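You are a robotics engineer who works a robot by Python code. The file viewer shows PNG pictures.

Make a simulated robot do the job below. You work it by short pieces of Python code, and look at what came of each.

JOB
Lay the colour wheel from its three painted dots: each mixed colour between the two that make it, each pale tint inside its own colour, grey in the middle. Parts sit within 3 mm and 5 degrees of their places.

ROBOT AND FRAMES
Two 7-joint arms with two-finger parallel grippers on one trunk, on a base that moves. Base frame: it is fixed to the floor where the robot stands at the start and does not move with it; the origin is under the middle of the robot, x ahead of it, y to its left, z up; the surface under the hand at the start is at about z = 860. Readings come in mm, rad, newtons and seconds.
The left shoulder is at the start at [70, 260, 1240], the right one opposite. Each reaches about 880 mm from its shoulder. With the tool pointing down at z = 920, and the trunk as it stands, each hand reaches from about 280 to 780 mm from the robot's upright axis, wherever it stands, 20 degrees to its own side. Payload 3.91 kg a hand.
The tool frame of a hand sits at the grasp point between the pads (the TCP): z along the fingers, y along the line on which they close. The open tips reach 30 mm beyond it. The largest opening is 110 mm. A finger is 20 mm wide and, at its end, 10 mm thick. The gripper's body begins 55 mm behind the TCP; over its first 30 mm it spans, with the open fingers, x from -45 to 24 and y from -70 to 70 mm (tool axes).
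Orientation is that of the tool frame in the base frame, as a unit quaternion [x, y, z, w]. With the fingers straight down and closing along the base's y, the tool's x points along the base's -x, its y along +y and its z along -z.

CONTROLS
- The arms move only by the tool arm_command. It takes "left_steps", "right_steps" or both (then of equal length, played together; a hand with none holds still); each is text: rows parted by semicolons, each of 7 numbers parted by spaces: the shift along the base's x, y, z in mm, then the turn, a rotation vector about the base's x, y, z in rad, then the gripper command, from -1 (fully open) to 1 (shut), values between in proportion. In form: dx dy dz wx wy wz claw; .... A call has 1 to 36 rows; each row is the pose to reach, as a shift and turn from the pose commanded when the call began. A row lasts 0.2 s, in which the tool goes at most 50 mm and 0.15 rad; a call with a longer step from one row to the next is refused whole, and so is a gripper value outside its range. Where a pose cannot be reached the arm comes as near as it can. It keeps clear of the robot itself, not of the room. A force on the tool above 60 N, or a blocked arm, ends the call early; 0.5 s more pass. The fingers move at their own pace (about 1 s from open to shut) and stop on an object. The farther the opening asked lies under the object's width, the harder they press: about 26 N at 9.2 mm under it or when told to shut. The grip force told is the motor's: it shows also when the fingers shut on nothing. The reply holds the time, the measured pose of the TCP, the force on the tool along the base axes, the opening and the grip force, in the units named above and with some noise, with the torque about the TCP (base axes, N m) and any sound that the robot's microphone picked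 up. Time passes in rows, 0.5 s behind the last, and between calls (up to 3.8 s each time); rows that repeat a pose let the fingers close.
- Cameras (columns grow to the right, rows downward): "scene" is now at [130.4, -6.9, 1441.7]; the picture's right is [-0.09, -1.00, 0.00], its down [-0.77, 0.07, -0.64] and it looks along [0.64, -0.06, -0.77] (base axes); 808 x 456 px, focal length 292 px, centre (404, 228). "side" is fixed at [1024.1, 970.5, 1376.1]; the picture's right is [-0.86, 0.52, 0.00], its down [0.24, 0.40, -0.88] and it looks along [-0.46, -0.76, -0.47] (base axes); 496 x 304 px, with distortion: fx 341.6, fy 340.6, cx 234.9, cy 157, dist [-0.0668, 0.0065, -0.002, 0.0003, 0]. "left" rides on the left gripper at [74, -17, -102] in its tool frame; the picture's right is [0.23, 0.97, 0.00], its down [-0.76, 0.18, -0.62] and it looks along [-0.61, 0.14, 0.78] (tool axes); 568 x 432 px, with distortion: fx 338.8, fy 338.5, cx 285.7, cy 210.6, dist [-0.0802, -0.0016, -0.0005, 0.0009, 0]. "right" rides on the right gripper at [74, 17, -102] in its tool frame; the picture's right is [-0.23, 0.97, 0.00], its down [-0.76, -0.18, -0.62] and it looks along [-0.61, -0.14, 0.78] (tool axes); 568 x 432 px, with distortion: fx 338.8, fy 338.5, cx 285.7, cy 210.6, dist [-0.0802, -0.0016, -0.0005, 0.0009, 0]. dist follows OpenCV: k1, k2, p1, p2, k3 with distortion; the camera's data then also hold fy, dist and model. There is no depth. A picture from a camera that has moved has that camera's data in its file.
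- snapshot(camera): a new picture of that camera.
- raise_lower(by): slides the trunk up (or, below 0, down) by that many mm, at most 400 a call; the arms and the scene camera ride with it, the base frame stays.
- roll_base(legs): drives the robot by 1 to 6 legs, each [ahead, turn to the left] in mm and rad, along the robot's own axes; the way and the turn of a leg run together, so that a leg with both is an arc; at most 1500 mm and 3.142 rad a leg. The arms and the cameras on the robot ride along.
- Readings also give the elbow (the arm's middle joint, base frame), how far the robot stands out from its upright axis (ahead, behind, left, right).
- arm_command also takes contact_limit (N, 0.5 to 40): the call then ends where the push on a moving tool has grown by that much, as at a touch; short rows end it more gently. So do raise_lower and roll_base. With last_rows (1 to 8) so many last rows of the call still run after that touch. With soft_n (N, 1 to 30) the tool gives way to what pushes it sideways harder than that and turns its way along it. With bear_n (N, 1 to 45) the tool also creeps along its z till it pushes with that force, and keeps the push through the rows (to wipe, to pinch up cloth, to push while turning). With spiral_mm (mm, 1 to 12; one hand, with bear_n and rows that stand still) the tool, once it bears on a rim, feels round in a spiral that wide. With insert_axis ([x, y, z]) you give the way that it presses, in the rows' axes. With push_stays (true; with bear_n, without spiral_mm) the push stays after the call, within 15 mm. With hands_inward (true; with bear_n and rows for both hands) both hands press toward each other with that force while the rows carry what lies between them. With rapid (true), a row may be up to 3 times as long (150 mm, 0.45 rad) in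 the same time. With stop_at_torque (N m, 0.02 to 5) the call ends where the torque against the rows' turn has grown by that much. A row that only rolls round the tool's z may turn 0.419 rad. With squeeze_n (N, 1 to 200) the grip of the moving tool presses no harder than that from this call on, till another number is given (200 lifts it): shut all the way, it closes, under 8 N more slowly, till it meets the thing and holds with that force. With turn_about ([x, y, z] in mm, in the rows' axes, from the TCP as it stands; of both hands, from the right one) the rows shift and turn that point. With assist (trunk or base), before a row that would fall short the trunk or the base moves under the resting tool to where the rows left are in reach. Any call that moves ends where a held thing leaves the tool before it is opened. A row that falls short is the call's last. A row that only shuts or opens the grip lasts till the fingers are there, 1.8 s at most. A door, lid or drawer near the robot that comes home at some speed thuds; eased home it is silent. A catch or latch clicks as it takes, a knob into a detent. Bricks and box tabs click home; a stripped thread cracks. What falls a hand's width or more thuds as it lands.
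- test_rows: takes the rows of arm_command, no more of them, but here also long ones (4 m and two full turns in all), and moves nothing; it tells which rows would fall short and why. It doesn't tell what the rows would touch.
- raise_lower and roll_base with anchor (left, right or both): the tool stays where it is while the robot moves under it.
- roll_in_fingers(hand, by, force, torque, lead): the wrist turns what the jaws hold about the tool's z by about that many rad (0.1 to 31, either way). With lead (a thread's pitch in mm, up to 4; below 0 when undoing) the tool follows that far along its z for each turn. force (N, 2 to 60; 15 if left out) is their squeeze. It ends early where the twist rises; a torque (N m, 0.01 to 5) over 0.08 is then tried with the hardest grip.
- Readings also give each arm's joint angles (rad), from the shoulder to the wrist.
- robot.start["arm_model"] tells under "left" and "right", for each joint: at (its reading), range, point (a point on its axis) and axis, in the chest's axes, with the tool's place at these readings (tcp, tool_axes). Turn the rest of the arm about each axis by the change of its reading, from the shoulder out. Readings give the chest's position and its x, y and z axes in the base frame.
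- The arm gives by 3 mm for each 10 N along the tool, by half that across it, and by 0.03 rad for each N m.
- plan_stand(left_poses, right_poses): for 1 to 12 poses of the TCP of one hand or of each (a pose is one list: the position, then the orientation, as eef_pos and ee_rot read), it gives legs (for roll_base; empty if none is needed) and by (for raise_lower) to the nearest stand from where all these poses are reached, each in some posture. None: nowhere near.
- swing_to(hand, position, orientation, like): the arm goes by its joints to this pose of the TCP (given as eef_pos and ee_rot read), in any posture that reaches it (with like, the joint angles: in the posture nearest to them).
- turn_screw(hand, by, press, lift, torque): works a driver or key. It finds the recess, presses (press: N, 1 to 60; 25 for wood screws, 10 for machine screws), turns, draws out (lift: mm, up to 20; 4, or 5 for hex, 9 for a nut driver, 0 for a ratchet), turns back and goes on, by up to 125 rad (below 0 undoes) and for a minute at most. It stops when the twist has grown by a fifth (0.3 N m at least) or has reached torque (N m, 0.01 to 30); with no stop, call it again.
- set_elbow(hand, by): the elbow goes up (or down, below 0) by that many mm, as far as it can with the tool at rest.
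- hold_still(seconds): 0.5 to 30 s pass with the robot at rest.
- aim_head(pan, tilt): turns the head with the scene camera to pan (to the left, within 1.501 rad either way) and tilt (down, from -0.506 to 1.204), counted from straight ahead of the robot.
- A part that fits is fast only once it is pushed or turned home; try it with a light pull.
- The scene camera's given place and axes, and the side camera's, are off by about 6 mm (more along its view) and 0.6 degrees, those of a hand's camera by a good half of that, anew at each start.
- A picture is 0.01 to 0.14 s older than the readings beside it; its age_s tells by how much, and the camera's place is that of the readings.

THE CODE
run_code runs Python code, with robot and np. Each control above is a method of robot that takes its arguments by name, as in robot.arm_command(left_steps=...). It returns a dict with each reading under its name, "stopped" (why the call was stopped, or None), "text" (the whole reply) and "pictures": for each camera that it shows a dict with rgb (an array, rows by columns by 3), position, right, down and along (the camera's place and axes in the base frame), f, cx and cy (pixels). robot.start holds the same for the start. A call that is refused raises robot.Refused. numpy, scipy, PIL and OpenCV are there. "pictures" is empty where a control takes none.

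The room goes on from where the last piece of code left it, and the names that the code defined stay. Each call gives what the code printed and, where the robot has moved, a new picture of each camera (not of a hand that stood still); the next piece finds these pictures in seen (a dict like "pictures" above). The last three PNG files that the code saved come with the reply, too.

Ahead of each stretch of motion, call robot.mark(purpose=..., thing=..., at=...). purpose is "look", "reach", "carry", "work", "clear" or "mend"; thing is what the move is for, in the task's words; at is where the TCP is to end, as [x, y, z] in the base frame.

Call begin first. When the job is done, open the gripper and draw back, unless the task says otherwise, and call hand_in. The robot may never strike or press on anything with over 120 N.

Request:
begin()

```text
The code runs in /workdir/runs/start0.
time: 0.0
left_eef_pos: [389.3, 493.5, 1175.8]
left_ee_rot: [-0.001, 1.0, 0.001, 0.0]
left_contact_force: [-0.2, -1.0, -0.3]
left_ft_torque: [0.02, -0.01, 0.03]
left_gripper_width: 109.8
left_grip_force: 0.1
left_joint angles: [-0.225, 2.211, 0.323, 1.993, -1.323, 0.578, 2.248]
left_elbow: [151.7, 555.8, 1462.9]
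right_eef_pos: [593.6, -280.6, 1171.3]
right_ee_rot: [0.001, 1.0, 0.0, 0.0]
right_contact_force: [0.0, -0.5, 0.0]
right_ft_torque: [0.01, 0.03, 0.0]
right_gripper_width: 109.9
right_grip_force: 0.0
right_joint angles: [2.175, 0.417, -2.1, 1.34, -1.459, 0.588, 2.377]
right_elbow: [371.6, -388.1, 1430.6]
trunk travel left (down, up): [-750.0, 190.0]
robot x, y, heading: [0.8, -3.5, -0.002]
stands out: [646.0, 284.0, 641.0, 472.0]
chest position: [-0.5, 0.3, 1239.3]
chest axes: [[1.0, 0.0, -0.0002], [0.0, 1.0, -0.0001], [0.0002, 0.0001, 1.0]]
head pan, tilt: [-0.087, 0.878]
at 0 s; pictures: scene, right, left, side
```

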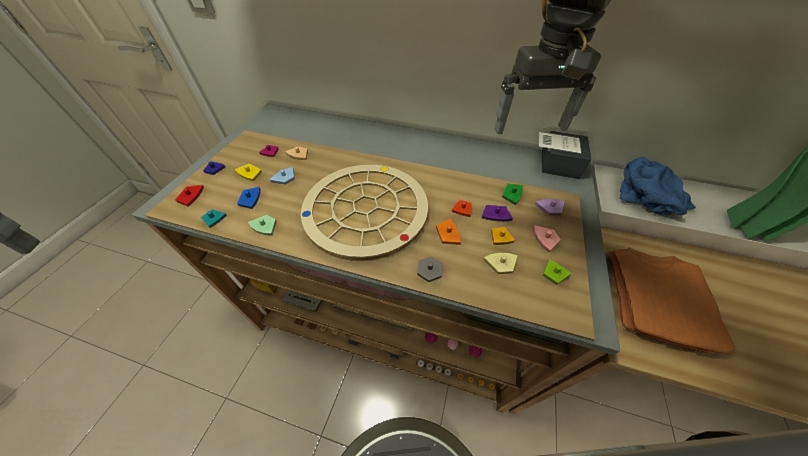

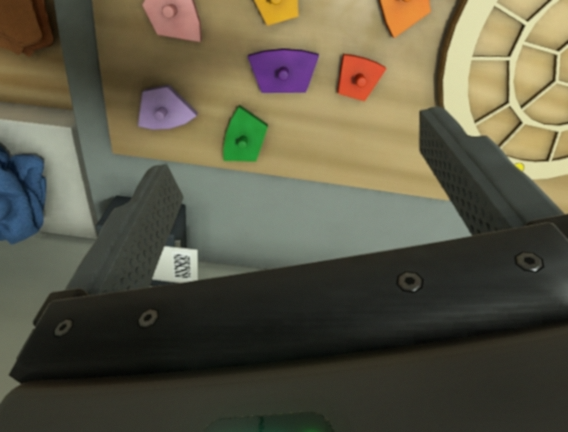

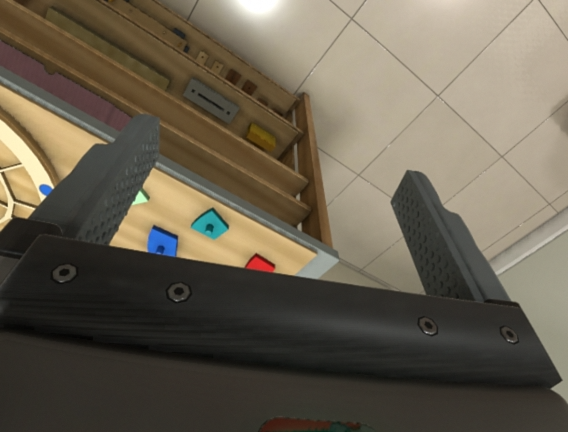

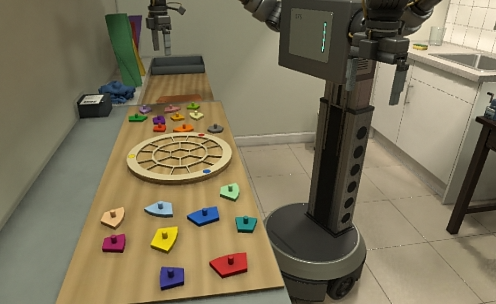

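```python
import numpy as np, cv2, os
from PIL import Image
S=robot.start
print(S.keys())
for k,v in S['pictures'].items():
    print(k,{a:(b if a!='rgb' else b.shape) for a,b in v.items()})
print(S['arm_model'])
def up(rgb,box,s,name):
    x0,y0,x1,y1=box
    im=cv2.resize(rgb[y0:y1,x0:x1],None,fx=s,fy=s,interpolation=cv2.INTER_CUBIC)
    Image.fromarray(im).save(name)
P=S['pictures']
up(P['scene']['rgb'],(160,130,440,290),5,'a.png')
up(P['scene']['rgb'],(390,160,600,310),6,'b.png')
up(P['side']['rgb'],(60,90,300,304),5,'c.png')
print(os.getcwd(),os.listdir('.'))
```

```text
dict_keys(['stopped', 'text', 'time', 'left_eef_pos', 'left_ee_rot', 'left_contact_force', 'left_ft_torque', 'left_gripper_width', 'left_grip_force', 'left_joint angles', 'left_elbow', 'right_eef_pos', 'right_ee_rot', 'right_contact_force', 'right_ft_torque', 'right_gripper_width', 'right_grip_force', 'right_joint angles', 'right_elbow', 'trunk travel left (down, up)', 'robot x, y, heading', 'stands out', 'chest position', 'chest axes', 'head pan, tilt', 'pictures', 'arm_model'])
scene {'position': array([ 130.4,   -6.9, 1441.7]), 'right': array([-8.750e-02, -9.962e-01,  1.000e-04]), 'down': array([-0.7661,  0.0672, -0.6392]), 'along': array([ 0.6368, -0.056 , -0.769 ]), 'f': 291.5, 'cx': 404.0, 'cy': 228.0, 'age_s': 0.021, 'rgb': (456, 808, 3)}
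right {'position': array([ 517.5, -261.5, 1273.2]), 'right': array([ 0.2268,  0.9739, -0.0016]), 'down': array([ 0.7619, -0.1765,  0.6232]), 'along': array([ 0.6068, -0.1426, -0.782 ]), 'f': 338.8, 'cx': 285.7, 'cy': 210.6, 'fy': 338.5, 'dist': array([-0.0802, -0.0016, -0.0005,  0.0009,  0.    ]), 'model': 'radial', 'age_s': 0.029, 'rgb': (432, 568, 3)}
left {'position': array([ 314.5,  479.5, 1275.5]), 'right': array([-0.2263,  0.9741,  0.    ]), 'down': array([0.7621, 0.1771, 0.6227]), 'along': array([ 0.6066,  0.1411, -0.7825]), 'f': 338.8, 'cx': 285.7, 'cy': 210.6, 'fy': 338.5, 'dist': array([-0.0802, -0.0016, -0.0005,  0.0009,  0.    ]), 'model': 'radial', 'age_s': 0.025, 'rgb': (432, 568, 3)}
side {'position': array([1024.1,  970.5, 1376.1]), 'right': array([-0.8566,  0.516 ,  0.    ]), 'down': array([ 0.2408,  0.3998, -0.8844]), 'along': array([-0.4563, -0.7576, -0.4667]), 'f': 341.6, 'cx': 234.9, 'cy': 157.0, 'fy': 340.6, 'dist': array([-0.0668,  0.0065, -0.002 ,  0.0003,  0.    ]), 'model': 'radial', 'age_s': 0.103, 'rgb': (304, 496, 3)}
{'left': {'at': [-0.22532, 2.21203, 0.32341, 1.99334, -1.32226, 0.5784, 2.24781], 'range': [[-1.15192, 2.96706], [-0.40143, 2.56563], [-2.56563, 2.56563], [0.03491, 2.51327], [-1.46608, 1.46608], [-2.00713, 2.00713], [-3.00197, 3.00197]], 'point': [[69.8, 187.7, 0.1], [69.8, 260.0, 0.1], [85.0, 351.0, 66.3], [150.7, 557.3, 221.9], [361.9, 461.1, 191.1], [388.5, 494.1, 126.2], [388.5, 494.1, 71.2]], 'axis': [[0.0, -1.0, -0.0001], [0.9748, 0.0, -0.2232], [-0.1335, -0.8013, -0.5832], [0.1403, 0.5672, -0.8115], [-0.5241, -0.6528, -0.5469], [-0.7797, 0.6262, -0.0003], [-0.0004, 0.0, 1.0]], 'slides': [False, False, False, False, False, False, False], 'tcp': [388.6, 494.1, -63.8], 'tool_axes': [[-1.0, -0.0003, -0.0004], [-0.0003, 1.0,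 0.0], [0.0004, 0.0, -1.0]]}, 'right': {'at': [2.1752, 0.41713, -2.10033, 1.33971, -1.45997, 0.58887, 2.37766], 'range': [[-1.15192, 2.96706], [-0.40143, 2.56563], [-2.56563, 2.56563], [0.03491, 2.51327], [-1.46608, 1.46608], [-2.00713, 2.00713], [-3.00197, 3.00197]], 'point': [[69.8, -187.9, 0.1], [69.8, -260.3, 0.1], [155.2, -306.3, 59.0], [372.2, -389.2, 190.0], [560.7, -250.3, 185.8], [591.8, -280.1, 121.4], [591.8, -280.1, 66.4]], 'axis': [[0.0, -1.0, -0.0001], [0.5684, 0.0001, -0.8227], [0.7522, -0.4053, 0.5196], [-0.3221, 0.4618, 0.8264], [0.6005, -0.5752, 0.5555], [0.6917, 0.7222, 0.0], [0.0, 0.0, -1.0]], 'slides': [False, False, False, False, False, False, False], 'tcp': [591.8, -280.1, -68.6], 'tool_axes': [[-1.0, 0.0, 0.0], [0.0, 1.0, 0.0], [0.0, 0.0, -1.0]]}}
/workdir/runs/start0 ['now.json', '.link', '.new', 'a.png', '.mark', 'c.png', '.shown', 'printed.txt', 'pics', 'b.png']
at 0 s; pictures: a.png, b.png, c.png
```

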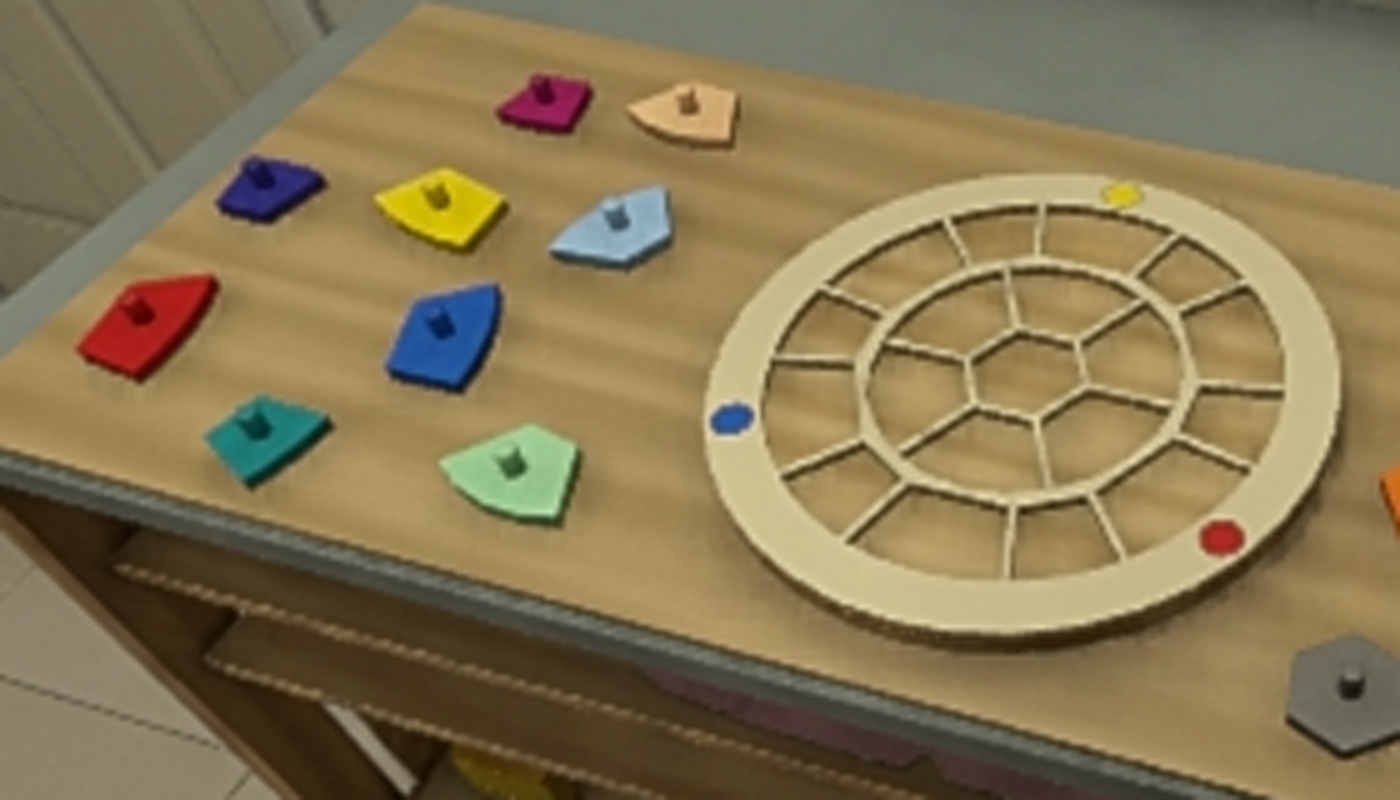

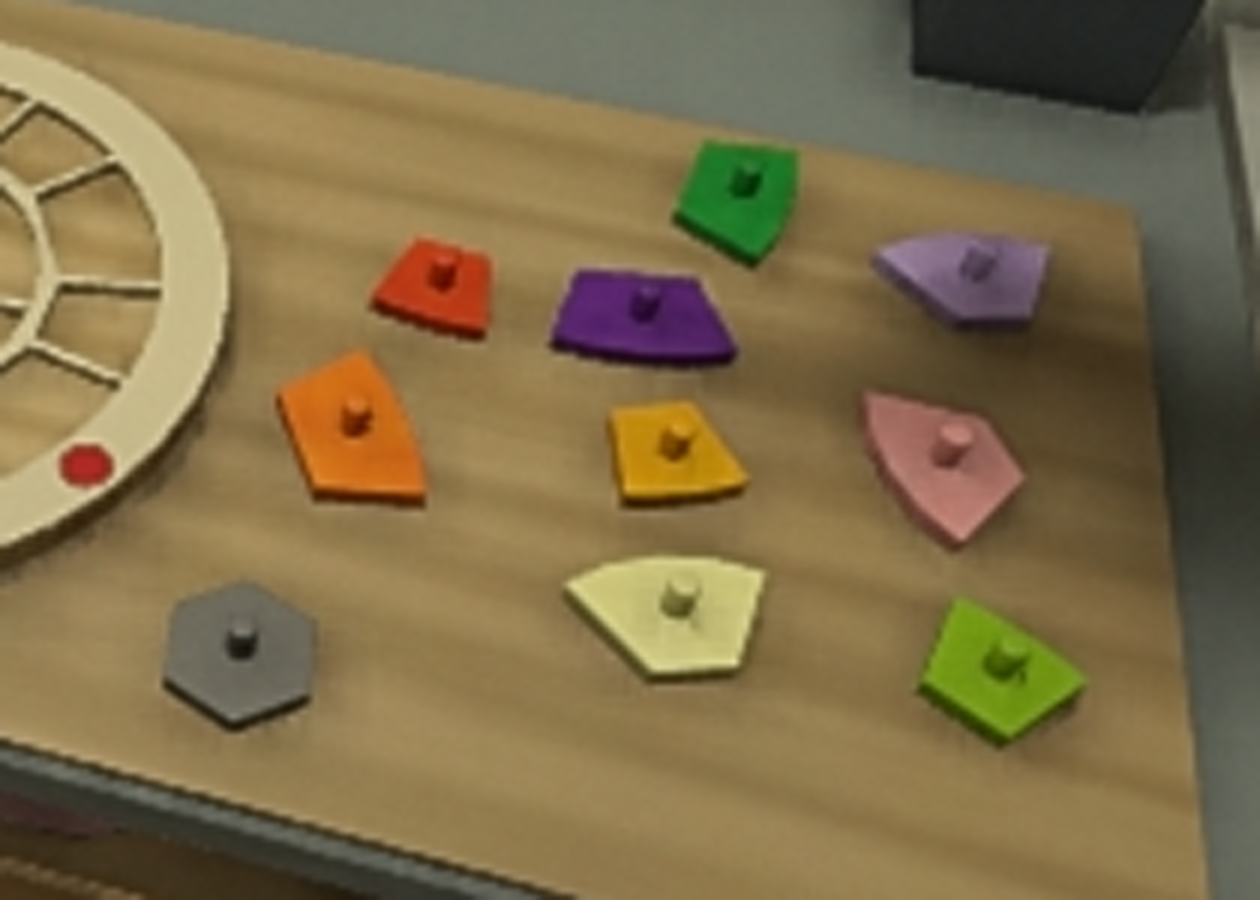

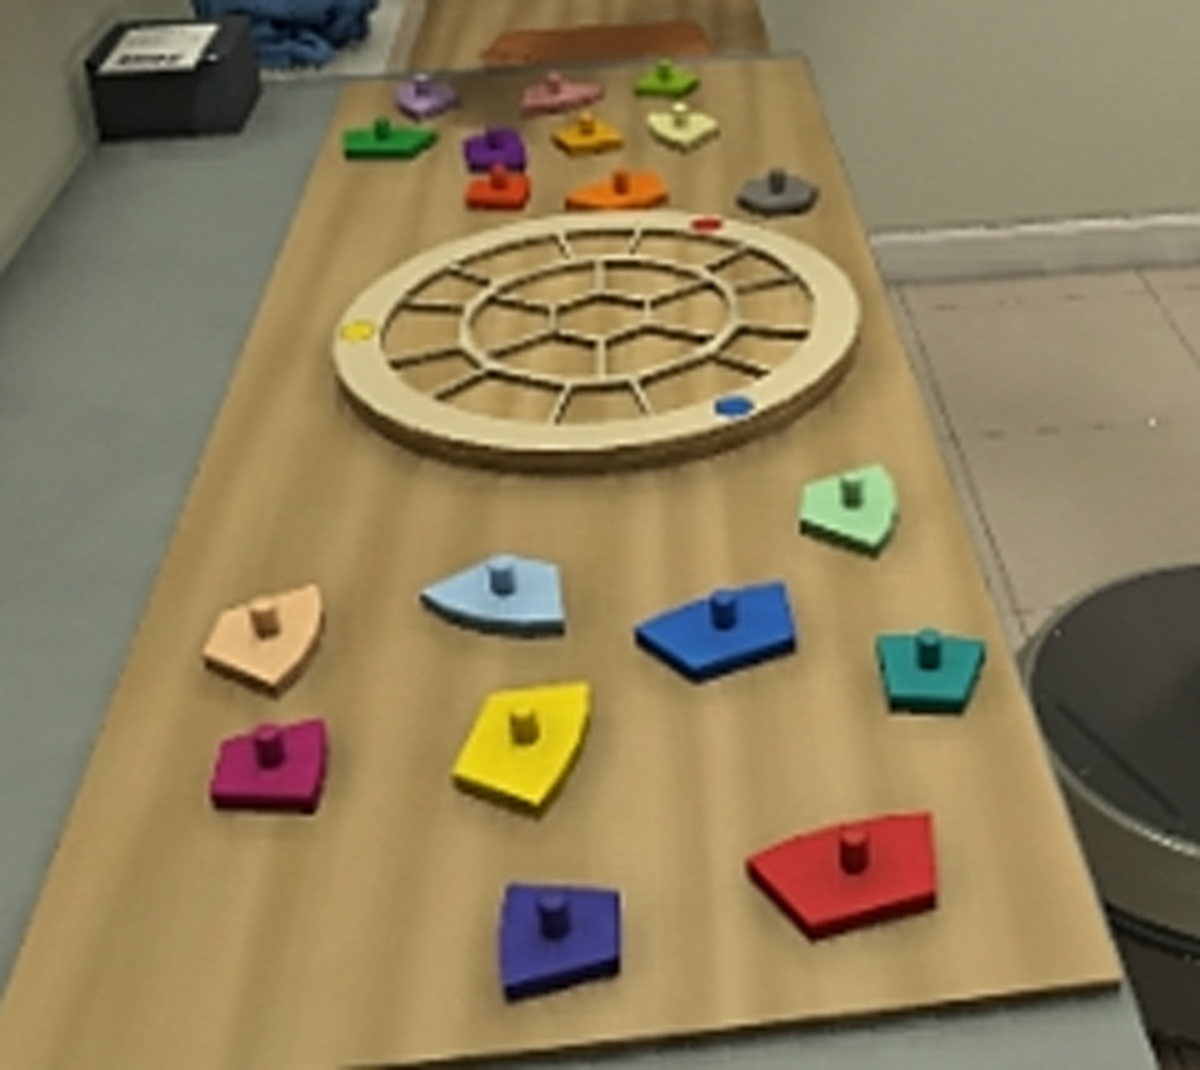

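```python
def snap(cam,n=1):
    acc=None;ps=[]
    for i in range(n):
        r=robot.snapshot(camera=cam); p=r['pictures'][cam]; ps.append(p)
        acc=p['rgb'].astype(np.float32) if acc is None else acc+p['rgb']
    p=dict(ps[-1]); p['rgb']=np.clip(acc/n+.5,0,255).astype(np.uint8); p['rgbf']=acc/n
    for k in ['position','right','down','along']: p[k]=np.mean([q[k] for q in ps],0)
    p['r']={k:v for k,v in r.items() if k not in('pictures',)}
    p['spread']=np.std([q['position'] for q in ps],0)
    return p
def camR(p):
    R=np.array([p['right'],p['down'],p['along']],float)
    u,s,vt=np.linalg.svd(R); return u@vt
def Kmat(p): return np.array([[p['f'],0,p['cx']],[0,p.get('fy',p['f']),p['cy']],[0,0,1.]])
def proj(p,X):
    X=np.asarray(X,float); sh=X.shape[:-1]; X=X.reshape(-1,3)
    c=(X-p['position'])@camR(p).T
    x=c[:,0]/c[:,2];y=c[:,1]/c[:,2]
    if 'dist' in p:
        k1,k2,p1,p2,k3=p['dist']; r2=x*x+y*y; r2=np.minimum(r2,2.5); d=1+k1*r2+k2*r2**2+k3*r2**3
        x,y=x*d+2*p1*x*y+p2*(r2+2*x*x), y*d+p1*(r2+2*y*y)+2*p2*x*y
    return np.stack([p['f']*x+p['cx'],p.get('fy',p['f'])*y+p['cy']],-1).reshape(sh+(2,))
def ray(p,uv):
    uv=np.asarray(uv,float).reshape(-1,1,2)
    n=cv2.undistortPointsIter(uv,Kmat(p),np.array(p.get('dist',np.zeros(5)),float),None,None,(3,50,1e-9)).reshape(-1,2)
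    d=np.c_[n,np.ones(len(n))]@camR(p); return d/np.linalg.norm(d,axis=1)[:,None]
def unproj(p,uv,z):
    d=ray(p,uv); t=(z-p['position'][2])/d[:,2]; return p['position']+d*t[:,None]
def tri(obs):
    A=np.zeros((3,3));b=np.zeros(3)
    for p,uv in obs:
        d=ray(p,uv)[0];M=np.eye(3)-np.outer(d,d);A+=M;b+=M@p['position']
    X=np.linalg.solve(A,b)
    return X,[np.round(proj(p,X)-uv,1) for p,uv in obs]
def ortho(p,z,xr,yr,s=2):
    # picture: up = +x, left = +y
    xs=np.arange(xr[1],xr[0],-1/s);ys=np.arange(yr[1],yr[0],-1/s)
    X,Y=np.meshgrid(xs,ys,indexing='ij')
    uv=proj(p,np.stack([X,Y,np.full_like(X,z)],-1)).astype(np.float32)
    return cv2.remap(p['rgb'],uv[...,0],uv[...,1],cv2.INTER_CUBIC)
V0={c:snap(c,10) for c in ['scene','side','left','right']}
for c in V0: print(c,V0[c]['position'],V0[c]['spread'],V0[c]['along'])
print(V0['left']['r']['text'])
sc,sd=V0['scene'],V0['side']
for n,a,b in [('blue',(160+732/5-.5,130+418/5-.5),(60+734/5-.5,90+406/5-.5)),('yellow',(160+1121/5-.5,130+194/5-.5),(60+356/5-.5,90+331/5-.5)),('red',(160+1222/5-.5,130+538/5-.5),(60+706/5-.5,90+224/5-.5))]:
    print(n,tri([(sc,a),(sd,b)]))
Image.fromarray(ortho(sc,870,(330,830),(-520,650),1.4)).save('a.png')
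Image.fromarray(ortho(sd,870,(330,830),(-520,650),1.4)).save('b.png')
Image.fromarray(ortho(V0['right'],870,(330,830),(-520,650),1.4)).save('c.png')
```

```text
scene [ 130.4   -6.9 1441.7] [2.84217094e-14 0.00000000e+00 2.27373675e-13] [ 0.6368 -0.056  -0.769 ]
side [1024.1  970.5 1376.1] [2.27373675e-13 0.00000000e+00 2.27373675e-13] [-0.4563 -0.7576 -0.4667]
left [ 314.5  479.5 1275.5] [0. 0. 0.] [ 0.6066  0.1411 -0.7825]
right [ 517.5 -261.5 1273.2] [0.00000000e+00 0.00000000e+00 2.27373675e-13] [ 0.6068 -0.1426 -0.782 ]
taken
blue (array([659.56798661, 202.21715678, 886.36435353]), [array([-0.6,  0.8]), array([-0.8, -0.4])])
yellow (array([820.14355511,  -5.37257435, 886.82989078]), [array([-0.5,  1.3]), array([-1. , -0.9])])
red (array([558.98506685, -42.5066124 , 884.96084347]), [array([-0.8,  1.3]), array([-0.9, -0.6])])
at 0 s; pictures: a.png, b.png, c.png
```

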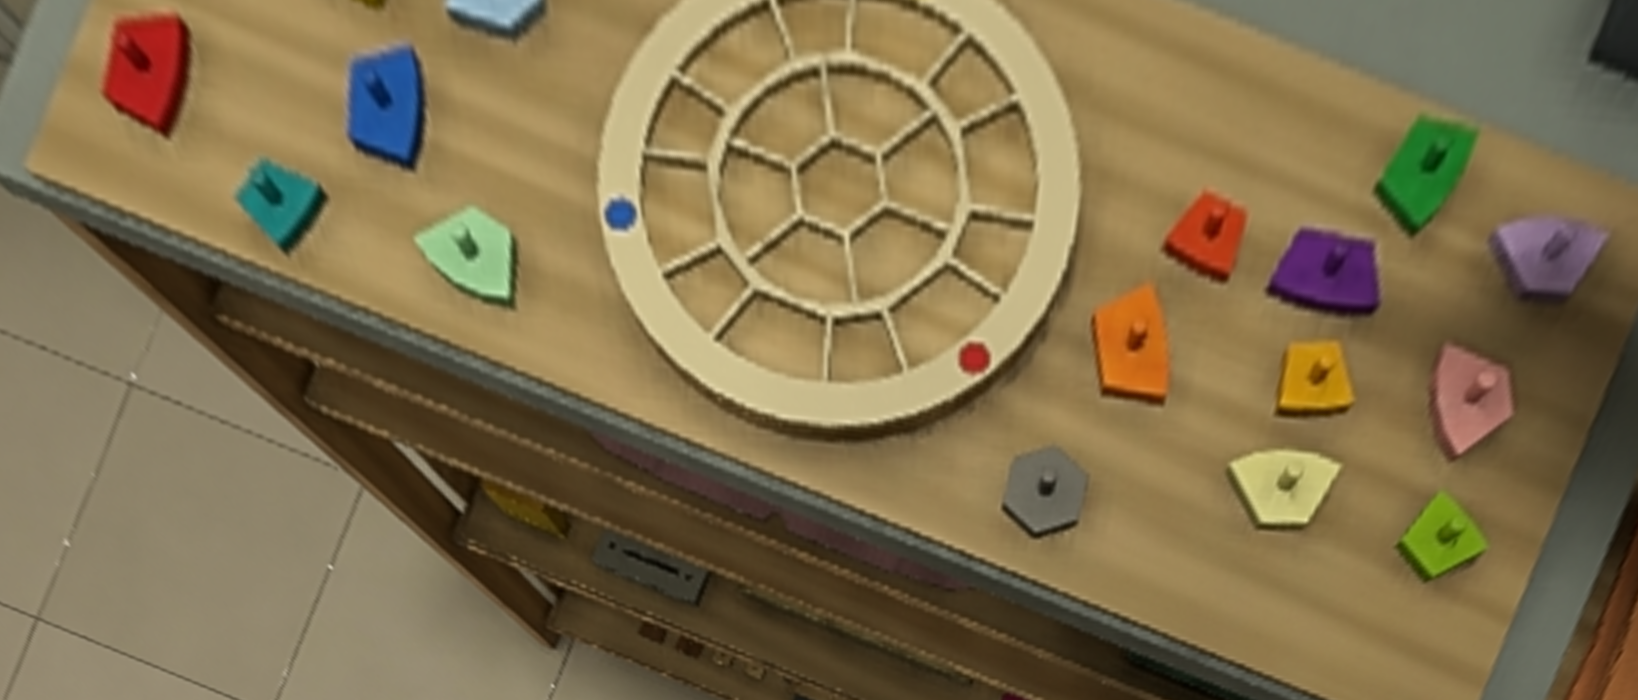

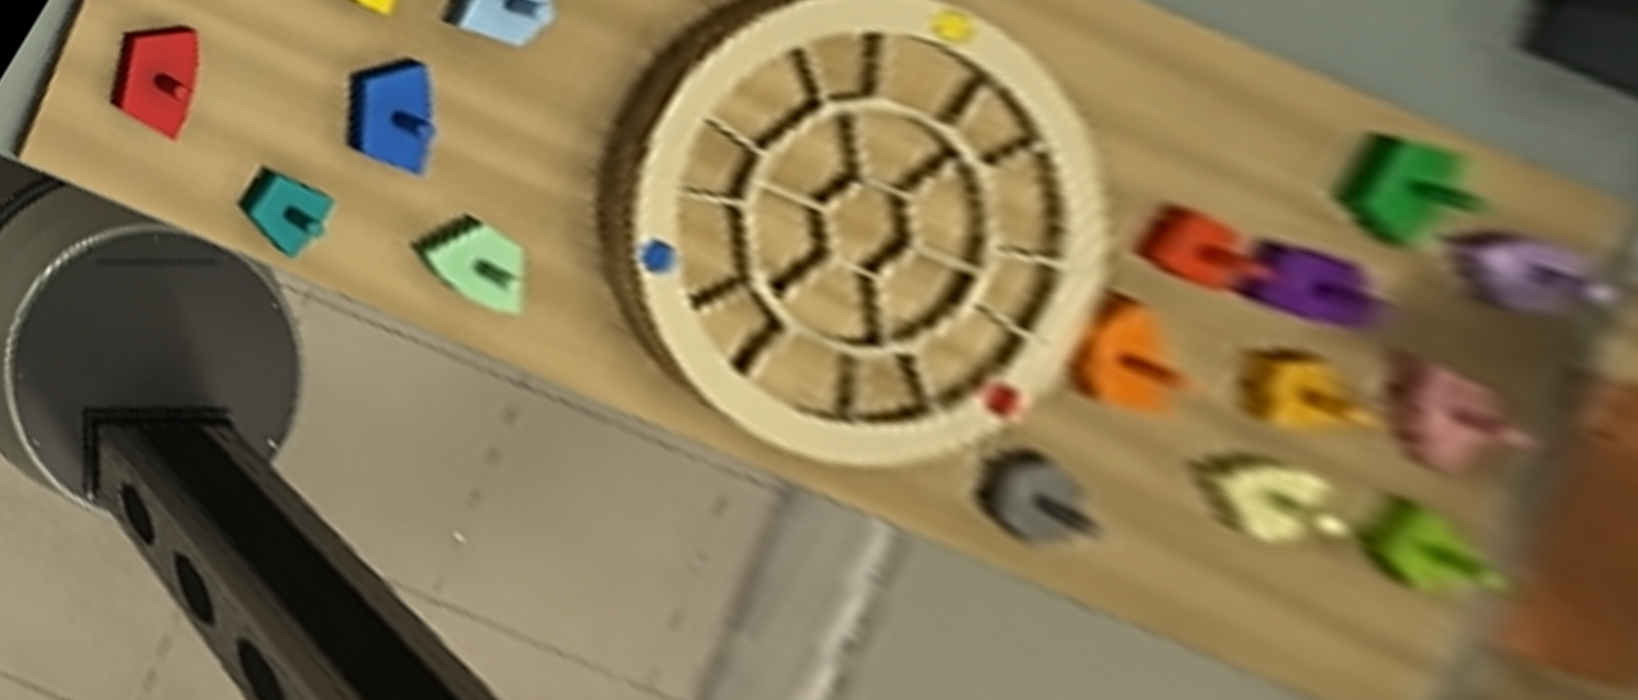

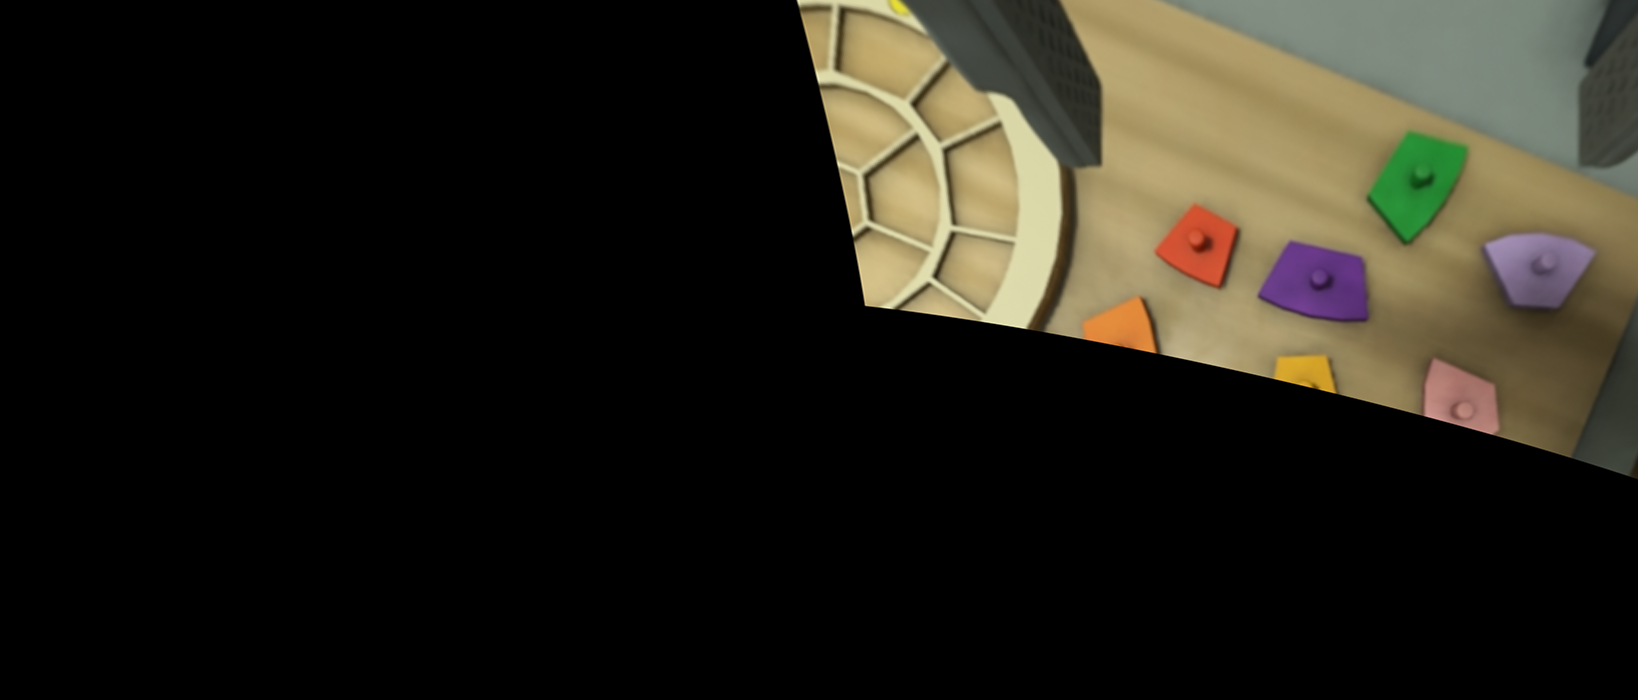

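```python
Image.fromarray(ortho(sc,872,(280,1100),(-620,720),1.2)).save('a.png')
def A(u,v): return (160+u/5-.5,130+v/5-.5)
def B(u,v): return (390+u/6-.5,160+v/6-.5)
def C(u,v): return (60+u/5-.5,90+v/5-.5)
knobs0={'magenta':(A(541,82),C(268,732)),'peach':(A(686,92),C(263,611)),'indigo':(A(258,163),C(553,900)),'yellow':(A(433,187),C(523,712)),
'lblue':(A(615,205),C(501,563)),'red':(A(132,302),C(853,833)),'blue':(A(437,314),C(722,597)),'teal':(A(251,416),C(929,636)),'lgreen':(A(510,453),C(851,480)),
'green':(B(749,169),C(382,122)),'lilac':(B(984,252),C(421,78)),'verm':(B(446,260),C(498,169)),'purple':(B(649,292),C(494,131)),'orange':(B(358,405),C(621,174)),
'amber':(B(679,431),C(586,118)),'pink':(B(957,433),C(554,78)),'lyellow':(B(682,588),C(680,106)),'lime':(B(1011,645),C(664,65)),'grey':(B(242,628),C(777,173))}
K0={}
for k,(a,b) in knobs0.items():
    X,e=tri([(sc,a),(sd,b)]);K0[k]=X;print(k,X.round(1),e)
up(V0['right']['rgb'],(80,0,568,220),3,'b.png')
up(V0['left']['rgb'],(0,100,340,300),4,'c.png')
```

```text
magenta [960.7 358.  892.2] [array([-0.3,  0.6]), array([-0.9, -0.6])]
peach [941.9 265.3 890.4] [array([-0.5,  1.1]), array([-1.3, -0.9])]
indigo [891.1 510.4 892.7] [array([-0.4,  0.5]), array([-0.9, -0.4])]
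yellow [860.9 400.5 891.1] [array([-0.3,  0.4]), array([-0.6, -0.3])]
lblue [831.1 289.5 892.3] [array([-0.5,  0.8]), array([-1. , -0.6])]
red [774.5 538.8 891.8] [array([ 0.2, -0.1]), array([0.2, 0.1])]
blue [749.3 370.3 891. ] [array([-0.2,  0.3]), array([-0.4, -0.2])]
teal [680.9 446.2 890.6] [array([-0.1,  0.1]), array([-0.2, -0. ])]
lgreen [643.7 309.4 888.9] [array([-0.4,  0.5]), array([-0.6, -0.2])]
green [ 698.5 -360.4  889.8] [array([-1. ,  1.9]), array([-1. , -1.1])]
lilac [ 637.6 -446.3  890.3] [array([-0.9,  1.7]), array([-0.8, -0.9])]
verm [ 653.3 -208.9  890.5] [array([-0.8,  1.7]), array([-1. , -0.9])]
purple [ 627.  -292.2  889.3] [array([-1. ,  1.9]), array([-1., -1.])]
orange [ 576.1 -155.2  888.6] [array([-1. ,  1.9]), array([-1.1, -0.9])]
amber [ 551.6 -282.5  888.2] [array([-1. ,  1.8]), array([-0.9, -0.8])]
pink [ 537.7 -391.6  889.5] [array([-1.4,  2.6]), array([-1.2, -1.1])]
lyellow [ 476.6 -260.3  890.4] [array([-0.9,  1.6]), array([-0.8, -0.6])]
lime [ 440.8 -372.6  888.5] [array([-1.3,  2.3]), array([-1. , -0.9])]
grey [475.1 -93.1 888.3] [array([-0.9,  1.5]), array([-0.9, -0.5])]
at 0 s; pictures: a.png, b.png, c.png
```

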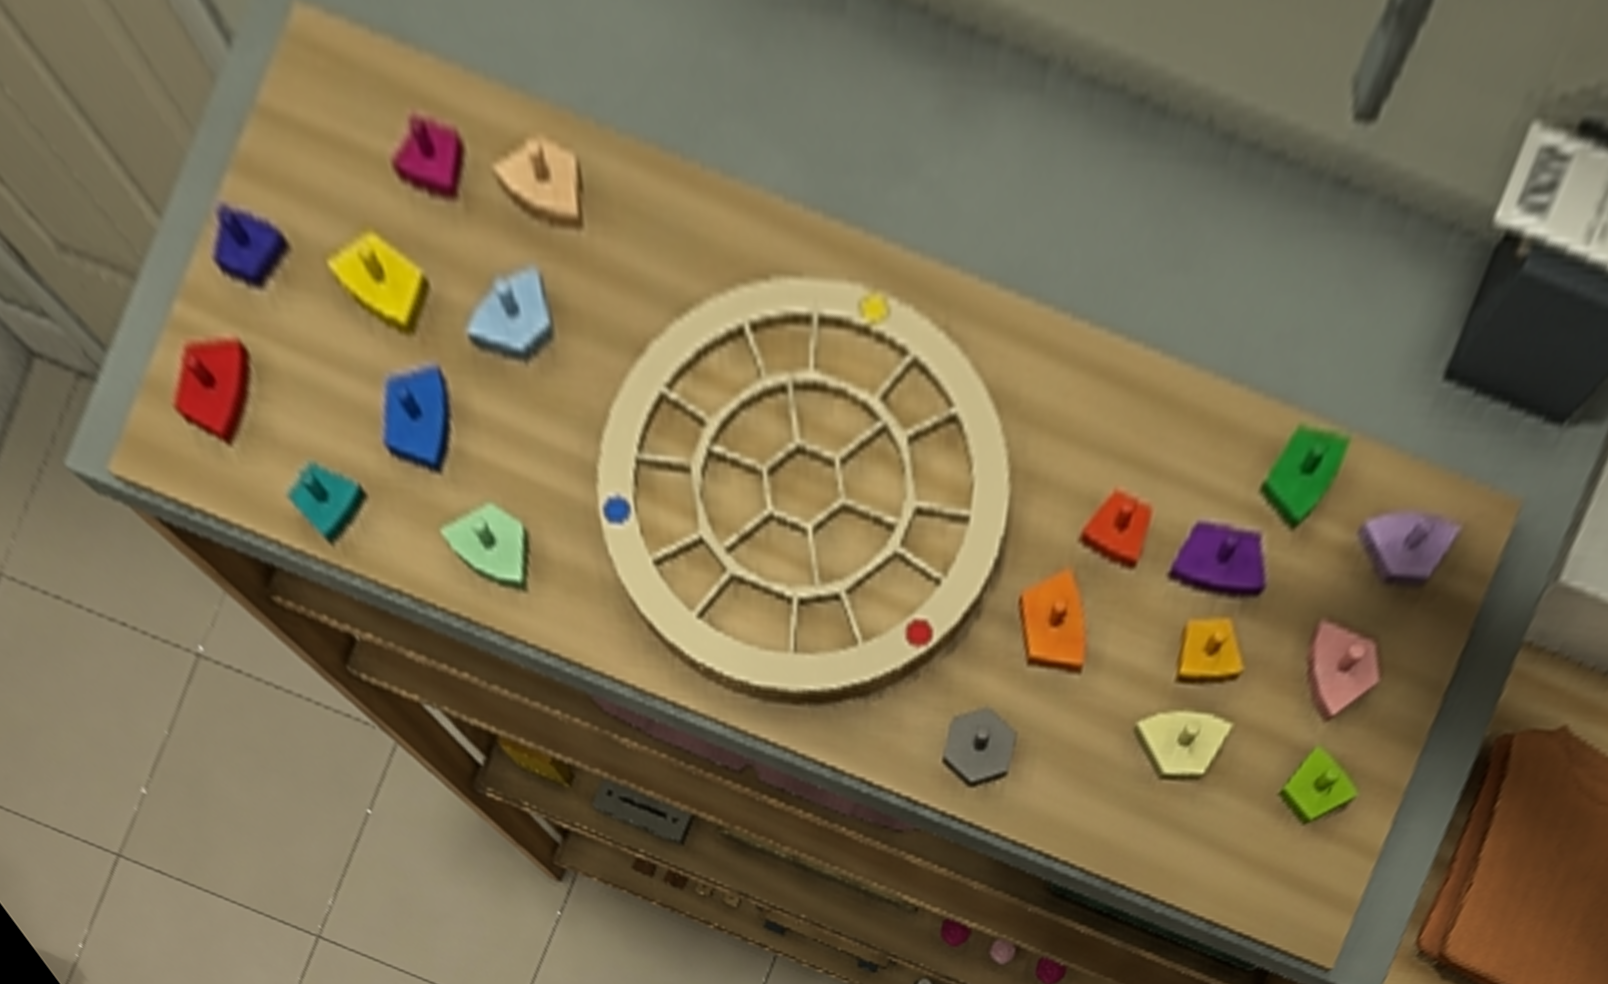

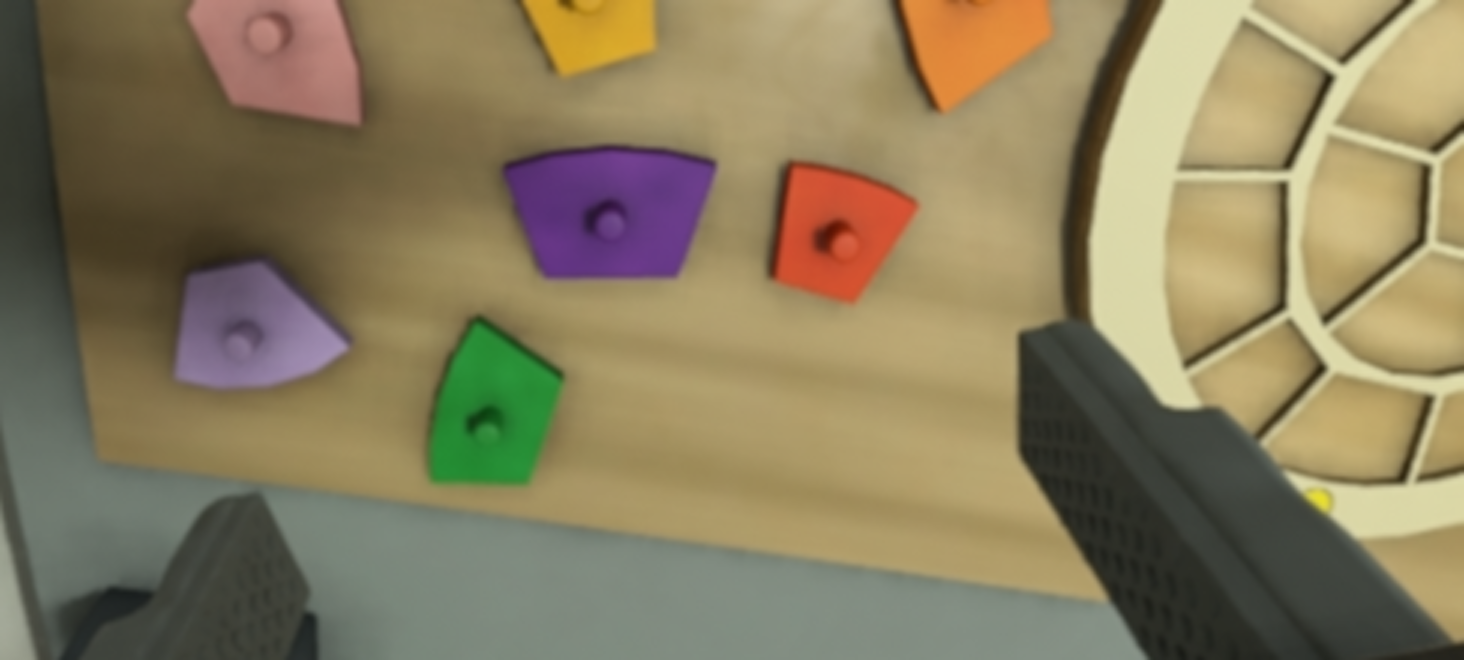

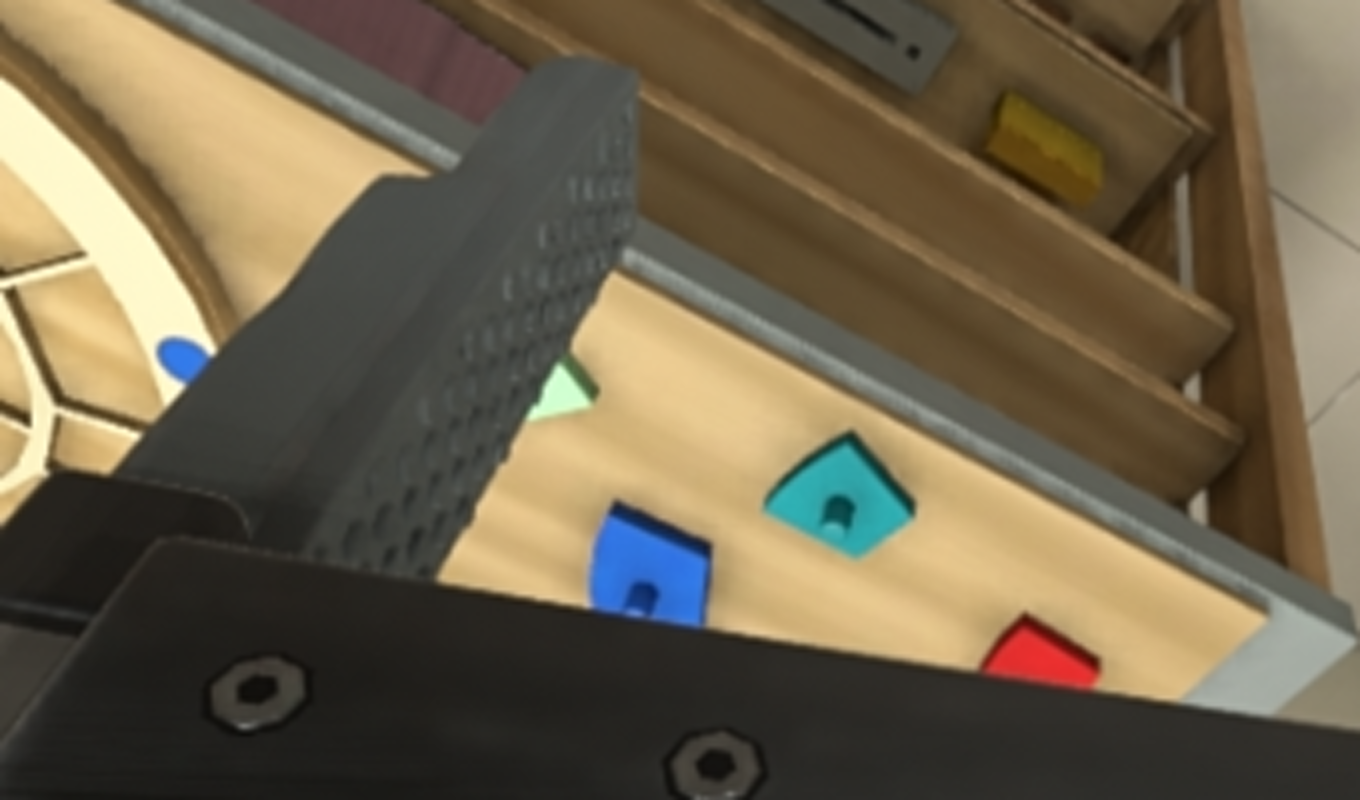

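```python
from scipy.spatial.transform import Rotation as Rot
from scipy.optimize import least_squares
a=robot.snapshot(camera='right')['pictures']['right']['rgb'].astype(int);b=robot.snapshot(camera='right')['pictures']['right']['rgb'].astype(int)
print('noise',np.std(a-b))
print('legs',unproj(sc,[(264,329),(500,411)],0).round())
print('top edge',unproj(sc,[(134,214),(617,352),(268,102)],860).round())
for z in (200,250,300): print('base',unproj(sc,[(410,418),(343,455),(472,455)],z).round())
def O(u,v): return np.array([1100-v/1.2,720-u/1.2])
# corners: two inner corners, two outer corners
cor={'magenta':[(420,118),(461,122),(396,165),(455,192)],'peach':[(545,136),(580,155),(494,172),(578,221)],'indigo':[(216,258),(221,215),(255,281),(286,243)],
'yellow':[(372,233),(426,281),(330,265),(408,324)],'lblue':[(551,322),(525,353),(538,267),(469,332)],'red':[(186,348),(177,405),(241,339),(226,436)],
'blue':[(389,379),(385,441),(437,367),(437,464)],'teal':[(312,464),(290,495),(362,491),(332,535)],'lgreen':[(493,503),(522,520),(442,535),(524,582)],
'green':[(1297,427),(1264,483),(1348,435),(1297,521)],'lilac':[(1390,577),(1428,575),(1363,526),(1459,520)],'verm':[(1118,491),(1151,507),(1083,534),(1134,560)],
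'purple':[(1198,523),(1261,529),(1172,568),(1265,587)],'orange':[(1021,596),(1031,660),(1069,570),(1083,664)],'amber':[(1188,620),(1228,618),(1180,676),(1243,671)],
'pink':[(1368,640),(1378,676),(1322,620),(1328,712)],'lyellow':[(1167,773),(1205,772),(1137,730),(1231,722)],'lime':[(1283,790),(1308,817),(1320,748),(1356,790)]}
for k,c in cor.items():
    c=np.array([O(*q) for q in c]);d=(c[2]+c[3]-c[0]-c[1])/2
    print(k,np.degrees(np.arctan2(d[1],d[0])).round(),[np.linalg.norm(c[i]-c[j]).round() for i,j in((0,1),(2,3),(0,2),(1,3))])
im=ortho(sc,872,(640,1040),(200,620),3.5);Image.fromarray(im).save('a.png')
im=ortho(sd,872,(640,1040),(200,620),3.5);Image.fromarray(im).save('b.png')
im=ortho(V0['right'],872,(500,820),(-500,60),3);Image.fromarray(im).save('c.png')
```

```text
noise 1.0892370915381062
legs [[ 732.  642.    0.]
 [ 287. -428.    0.]]
top edge [[ 725.  673.  860.]
 [ 268. -429.  860.]
 [1321.  441.  860.]]
base [[ 272.  -41.  200.]
 [ 188.  194.  200.]
 [ 150. -238.  200.]]
base [[ 267.  -40.  250.]
 [ 185.  186.  250.]
 [ 149. -229.  250.]]
base [[ 261.  -38.  300.]
 [ 183.  178.  300.]
 [ 148. -220.  300.]]
magenta 166.0 [np.float64(34.0), np.float64(54.0), np.float64(44.0), np.float64(59.0)]
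peach 153.0 [np.float64(33.0), np.float64(81.0), np.float64(52.0), np.float64(55.0)]
indigo -116.0 [np.float64(36.0), np.float64(41.0), np.float64(38.0), np.float64(59.0)]
yellow 141.0 [np.float64(60.0), np.float64(82.0), np.float64(44.0), np.float64(39.0)]
lblue 42.0 [np.float64(34.0), np.float64(79.0), np.float64(47.0), np.float64(50.0)]
red -102.0 [np.float64(48.0), np.float64(82.0), np.float64(46.0), np.float64(48.0)]
blue -96.0 [np.float64(52.0), np.float64(81.0), np.float64(41.0), np.float64(47.0)]
teal -126.0 [np.float64(32.0), np.float64(44.0), np.float64(47.0), np.float64(48.0)]
lgreen 152.0 [np.float64(28.0), np.float64(79.0), np.float64(50.0), np.float64(52.0)]
green -119.0 [np.float64(54.0), np.float64(83.0), np.float64(43.0), np.float64(42.0)]
lilac -2.0 [np.float64(32.0), np.float64(80.0), np.float64(48.0), np.float64(53.0)]
verm 152.0 [np.float64(31.0), np.float64(48.0), np.float64(46.0), np.float64(46.0)]
purple 168.0 [np.float64(53.0), np.float64(79.0), np.float64(43.0), np.float64(48.0)]
orange -78.0 [np.float64(54.0), np.float64(79.0), np.float64(45.0), np.float64(43.0)]
amber -176.0 [np.float64(33.0), np.float64(53.0), np.float64(47.0), np.float64(46.0)]
pink 99.0 [np.float64(31.0), np.float64(77.0), np.float64(42.0), np.float64(51.0)]
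lyellow 2.0 [np.float64(32.0), np.float64(79.0), np.float64(44.0), np.float64(47.0)]
lime -51.0 [np.float64(31.0), np.float64(46.0), np.float64(47.0), np.float64(46.0)]
at 0 s; pictures: a.png, b.png, c.png
```

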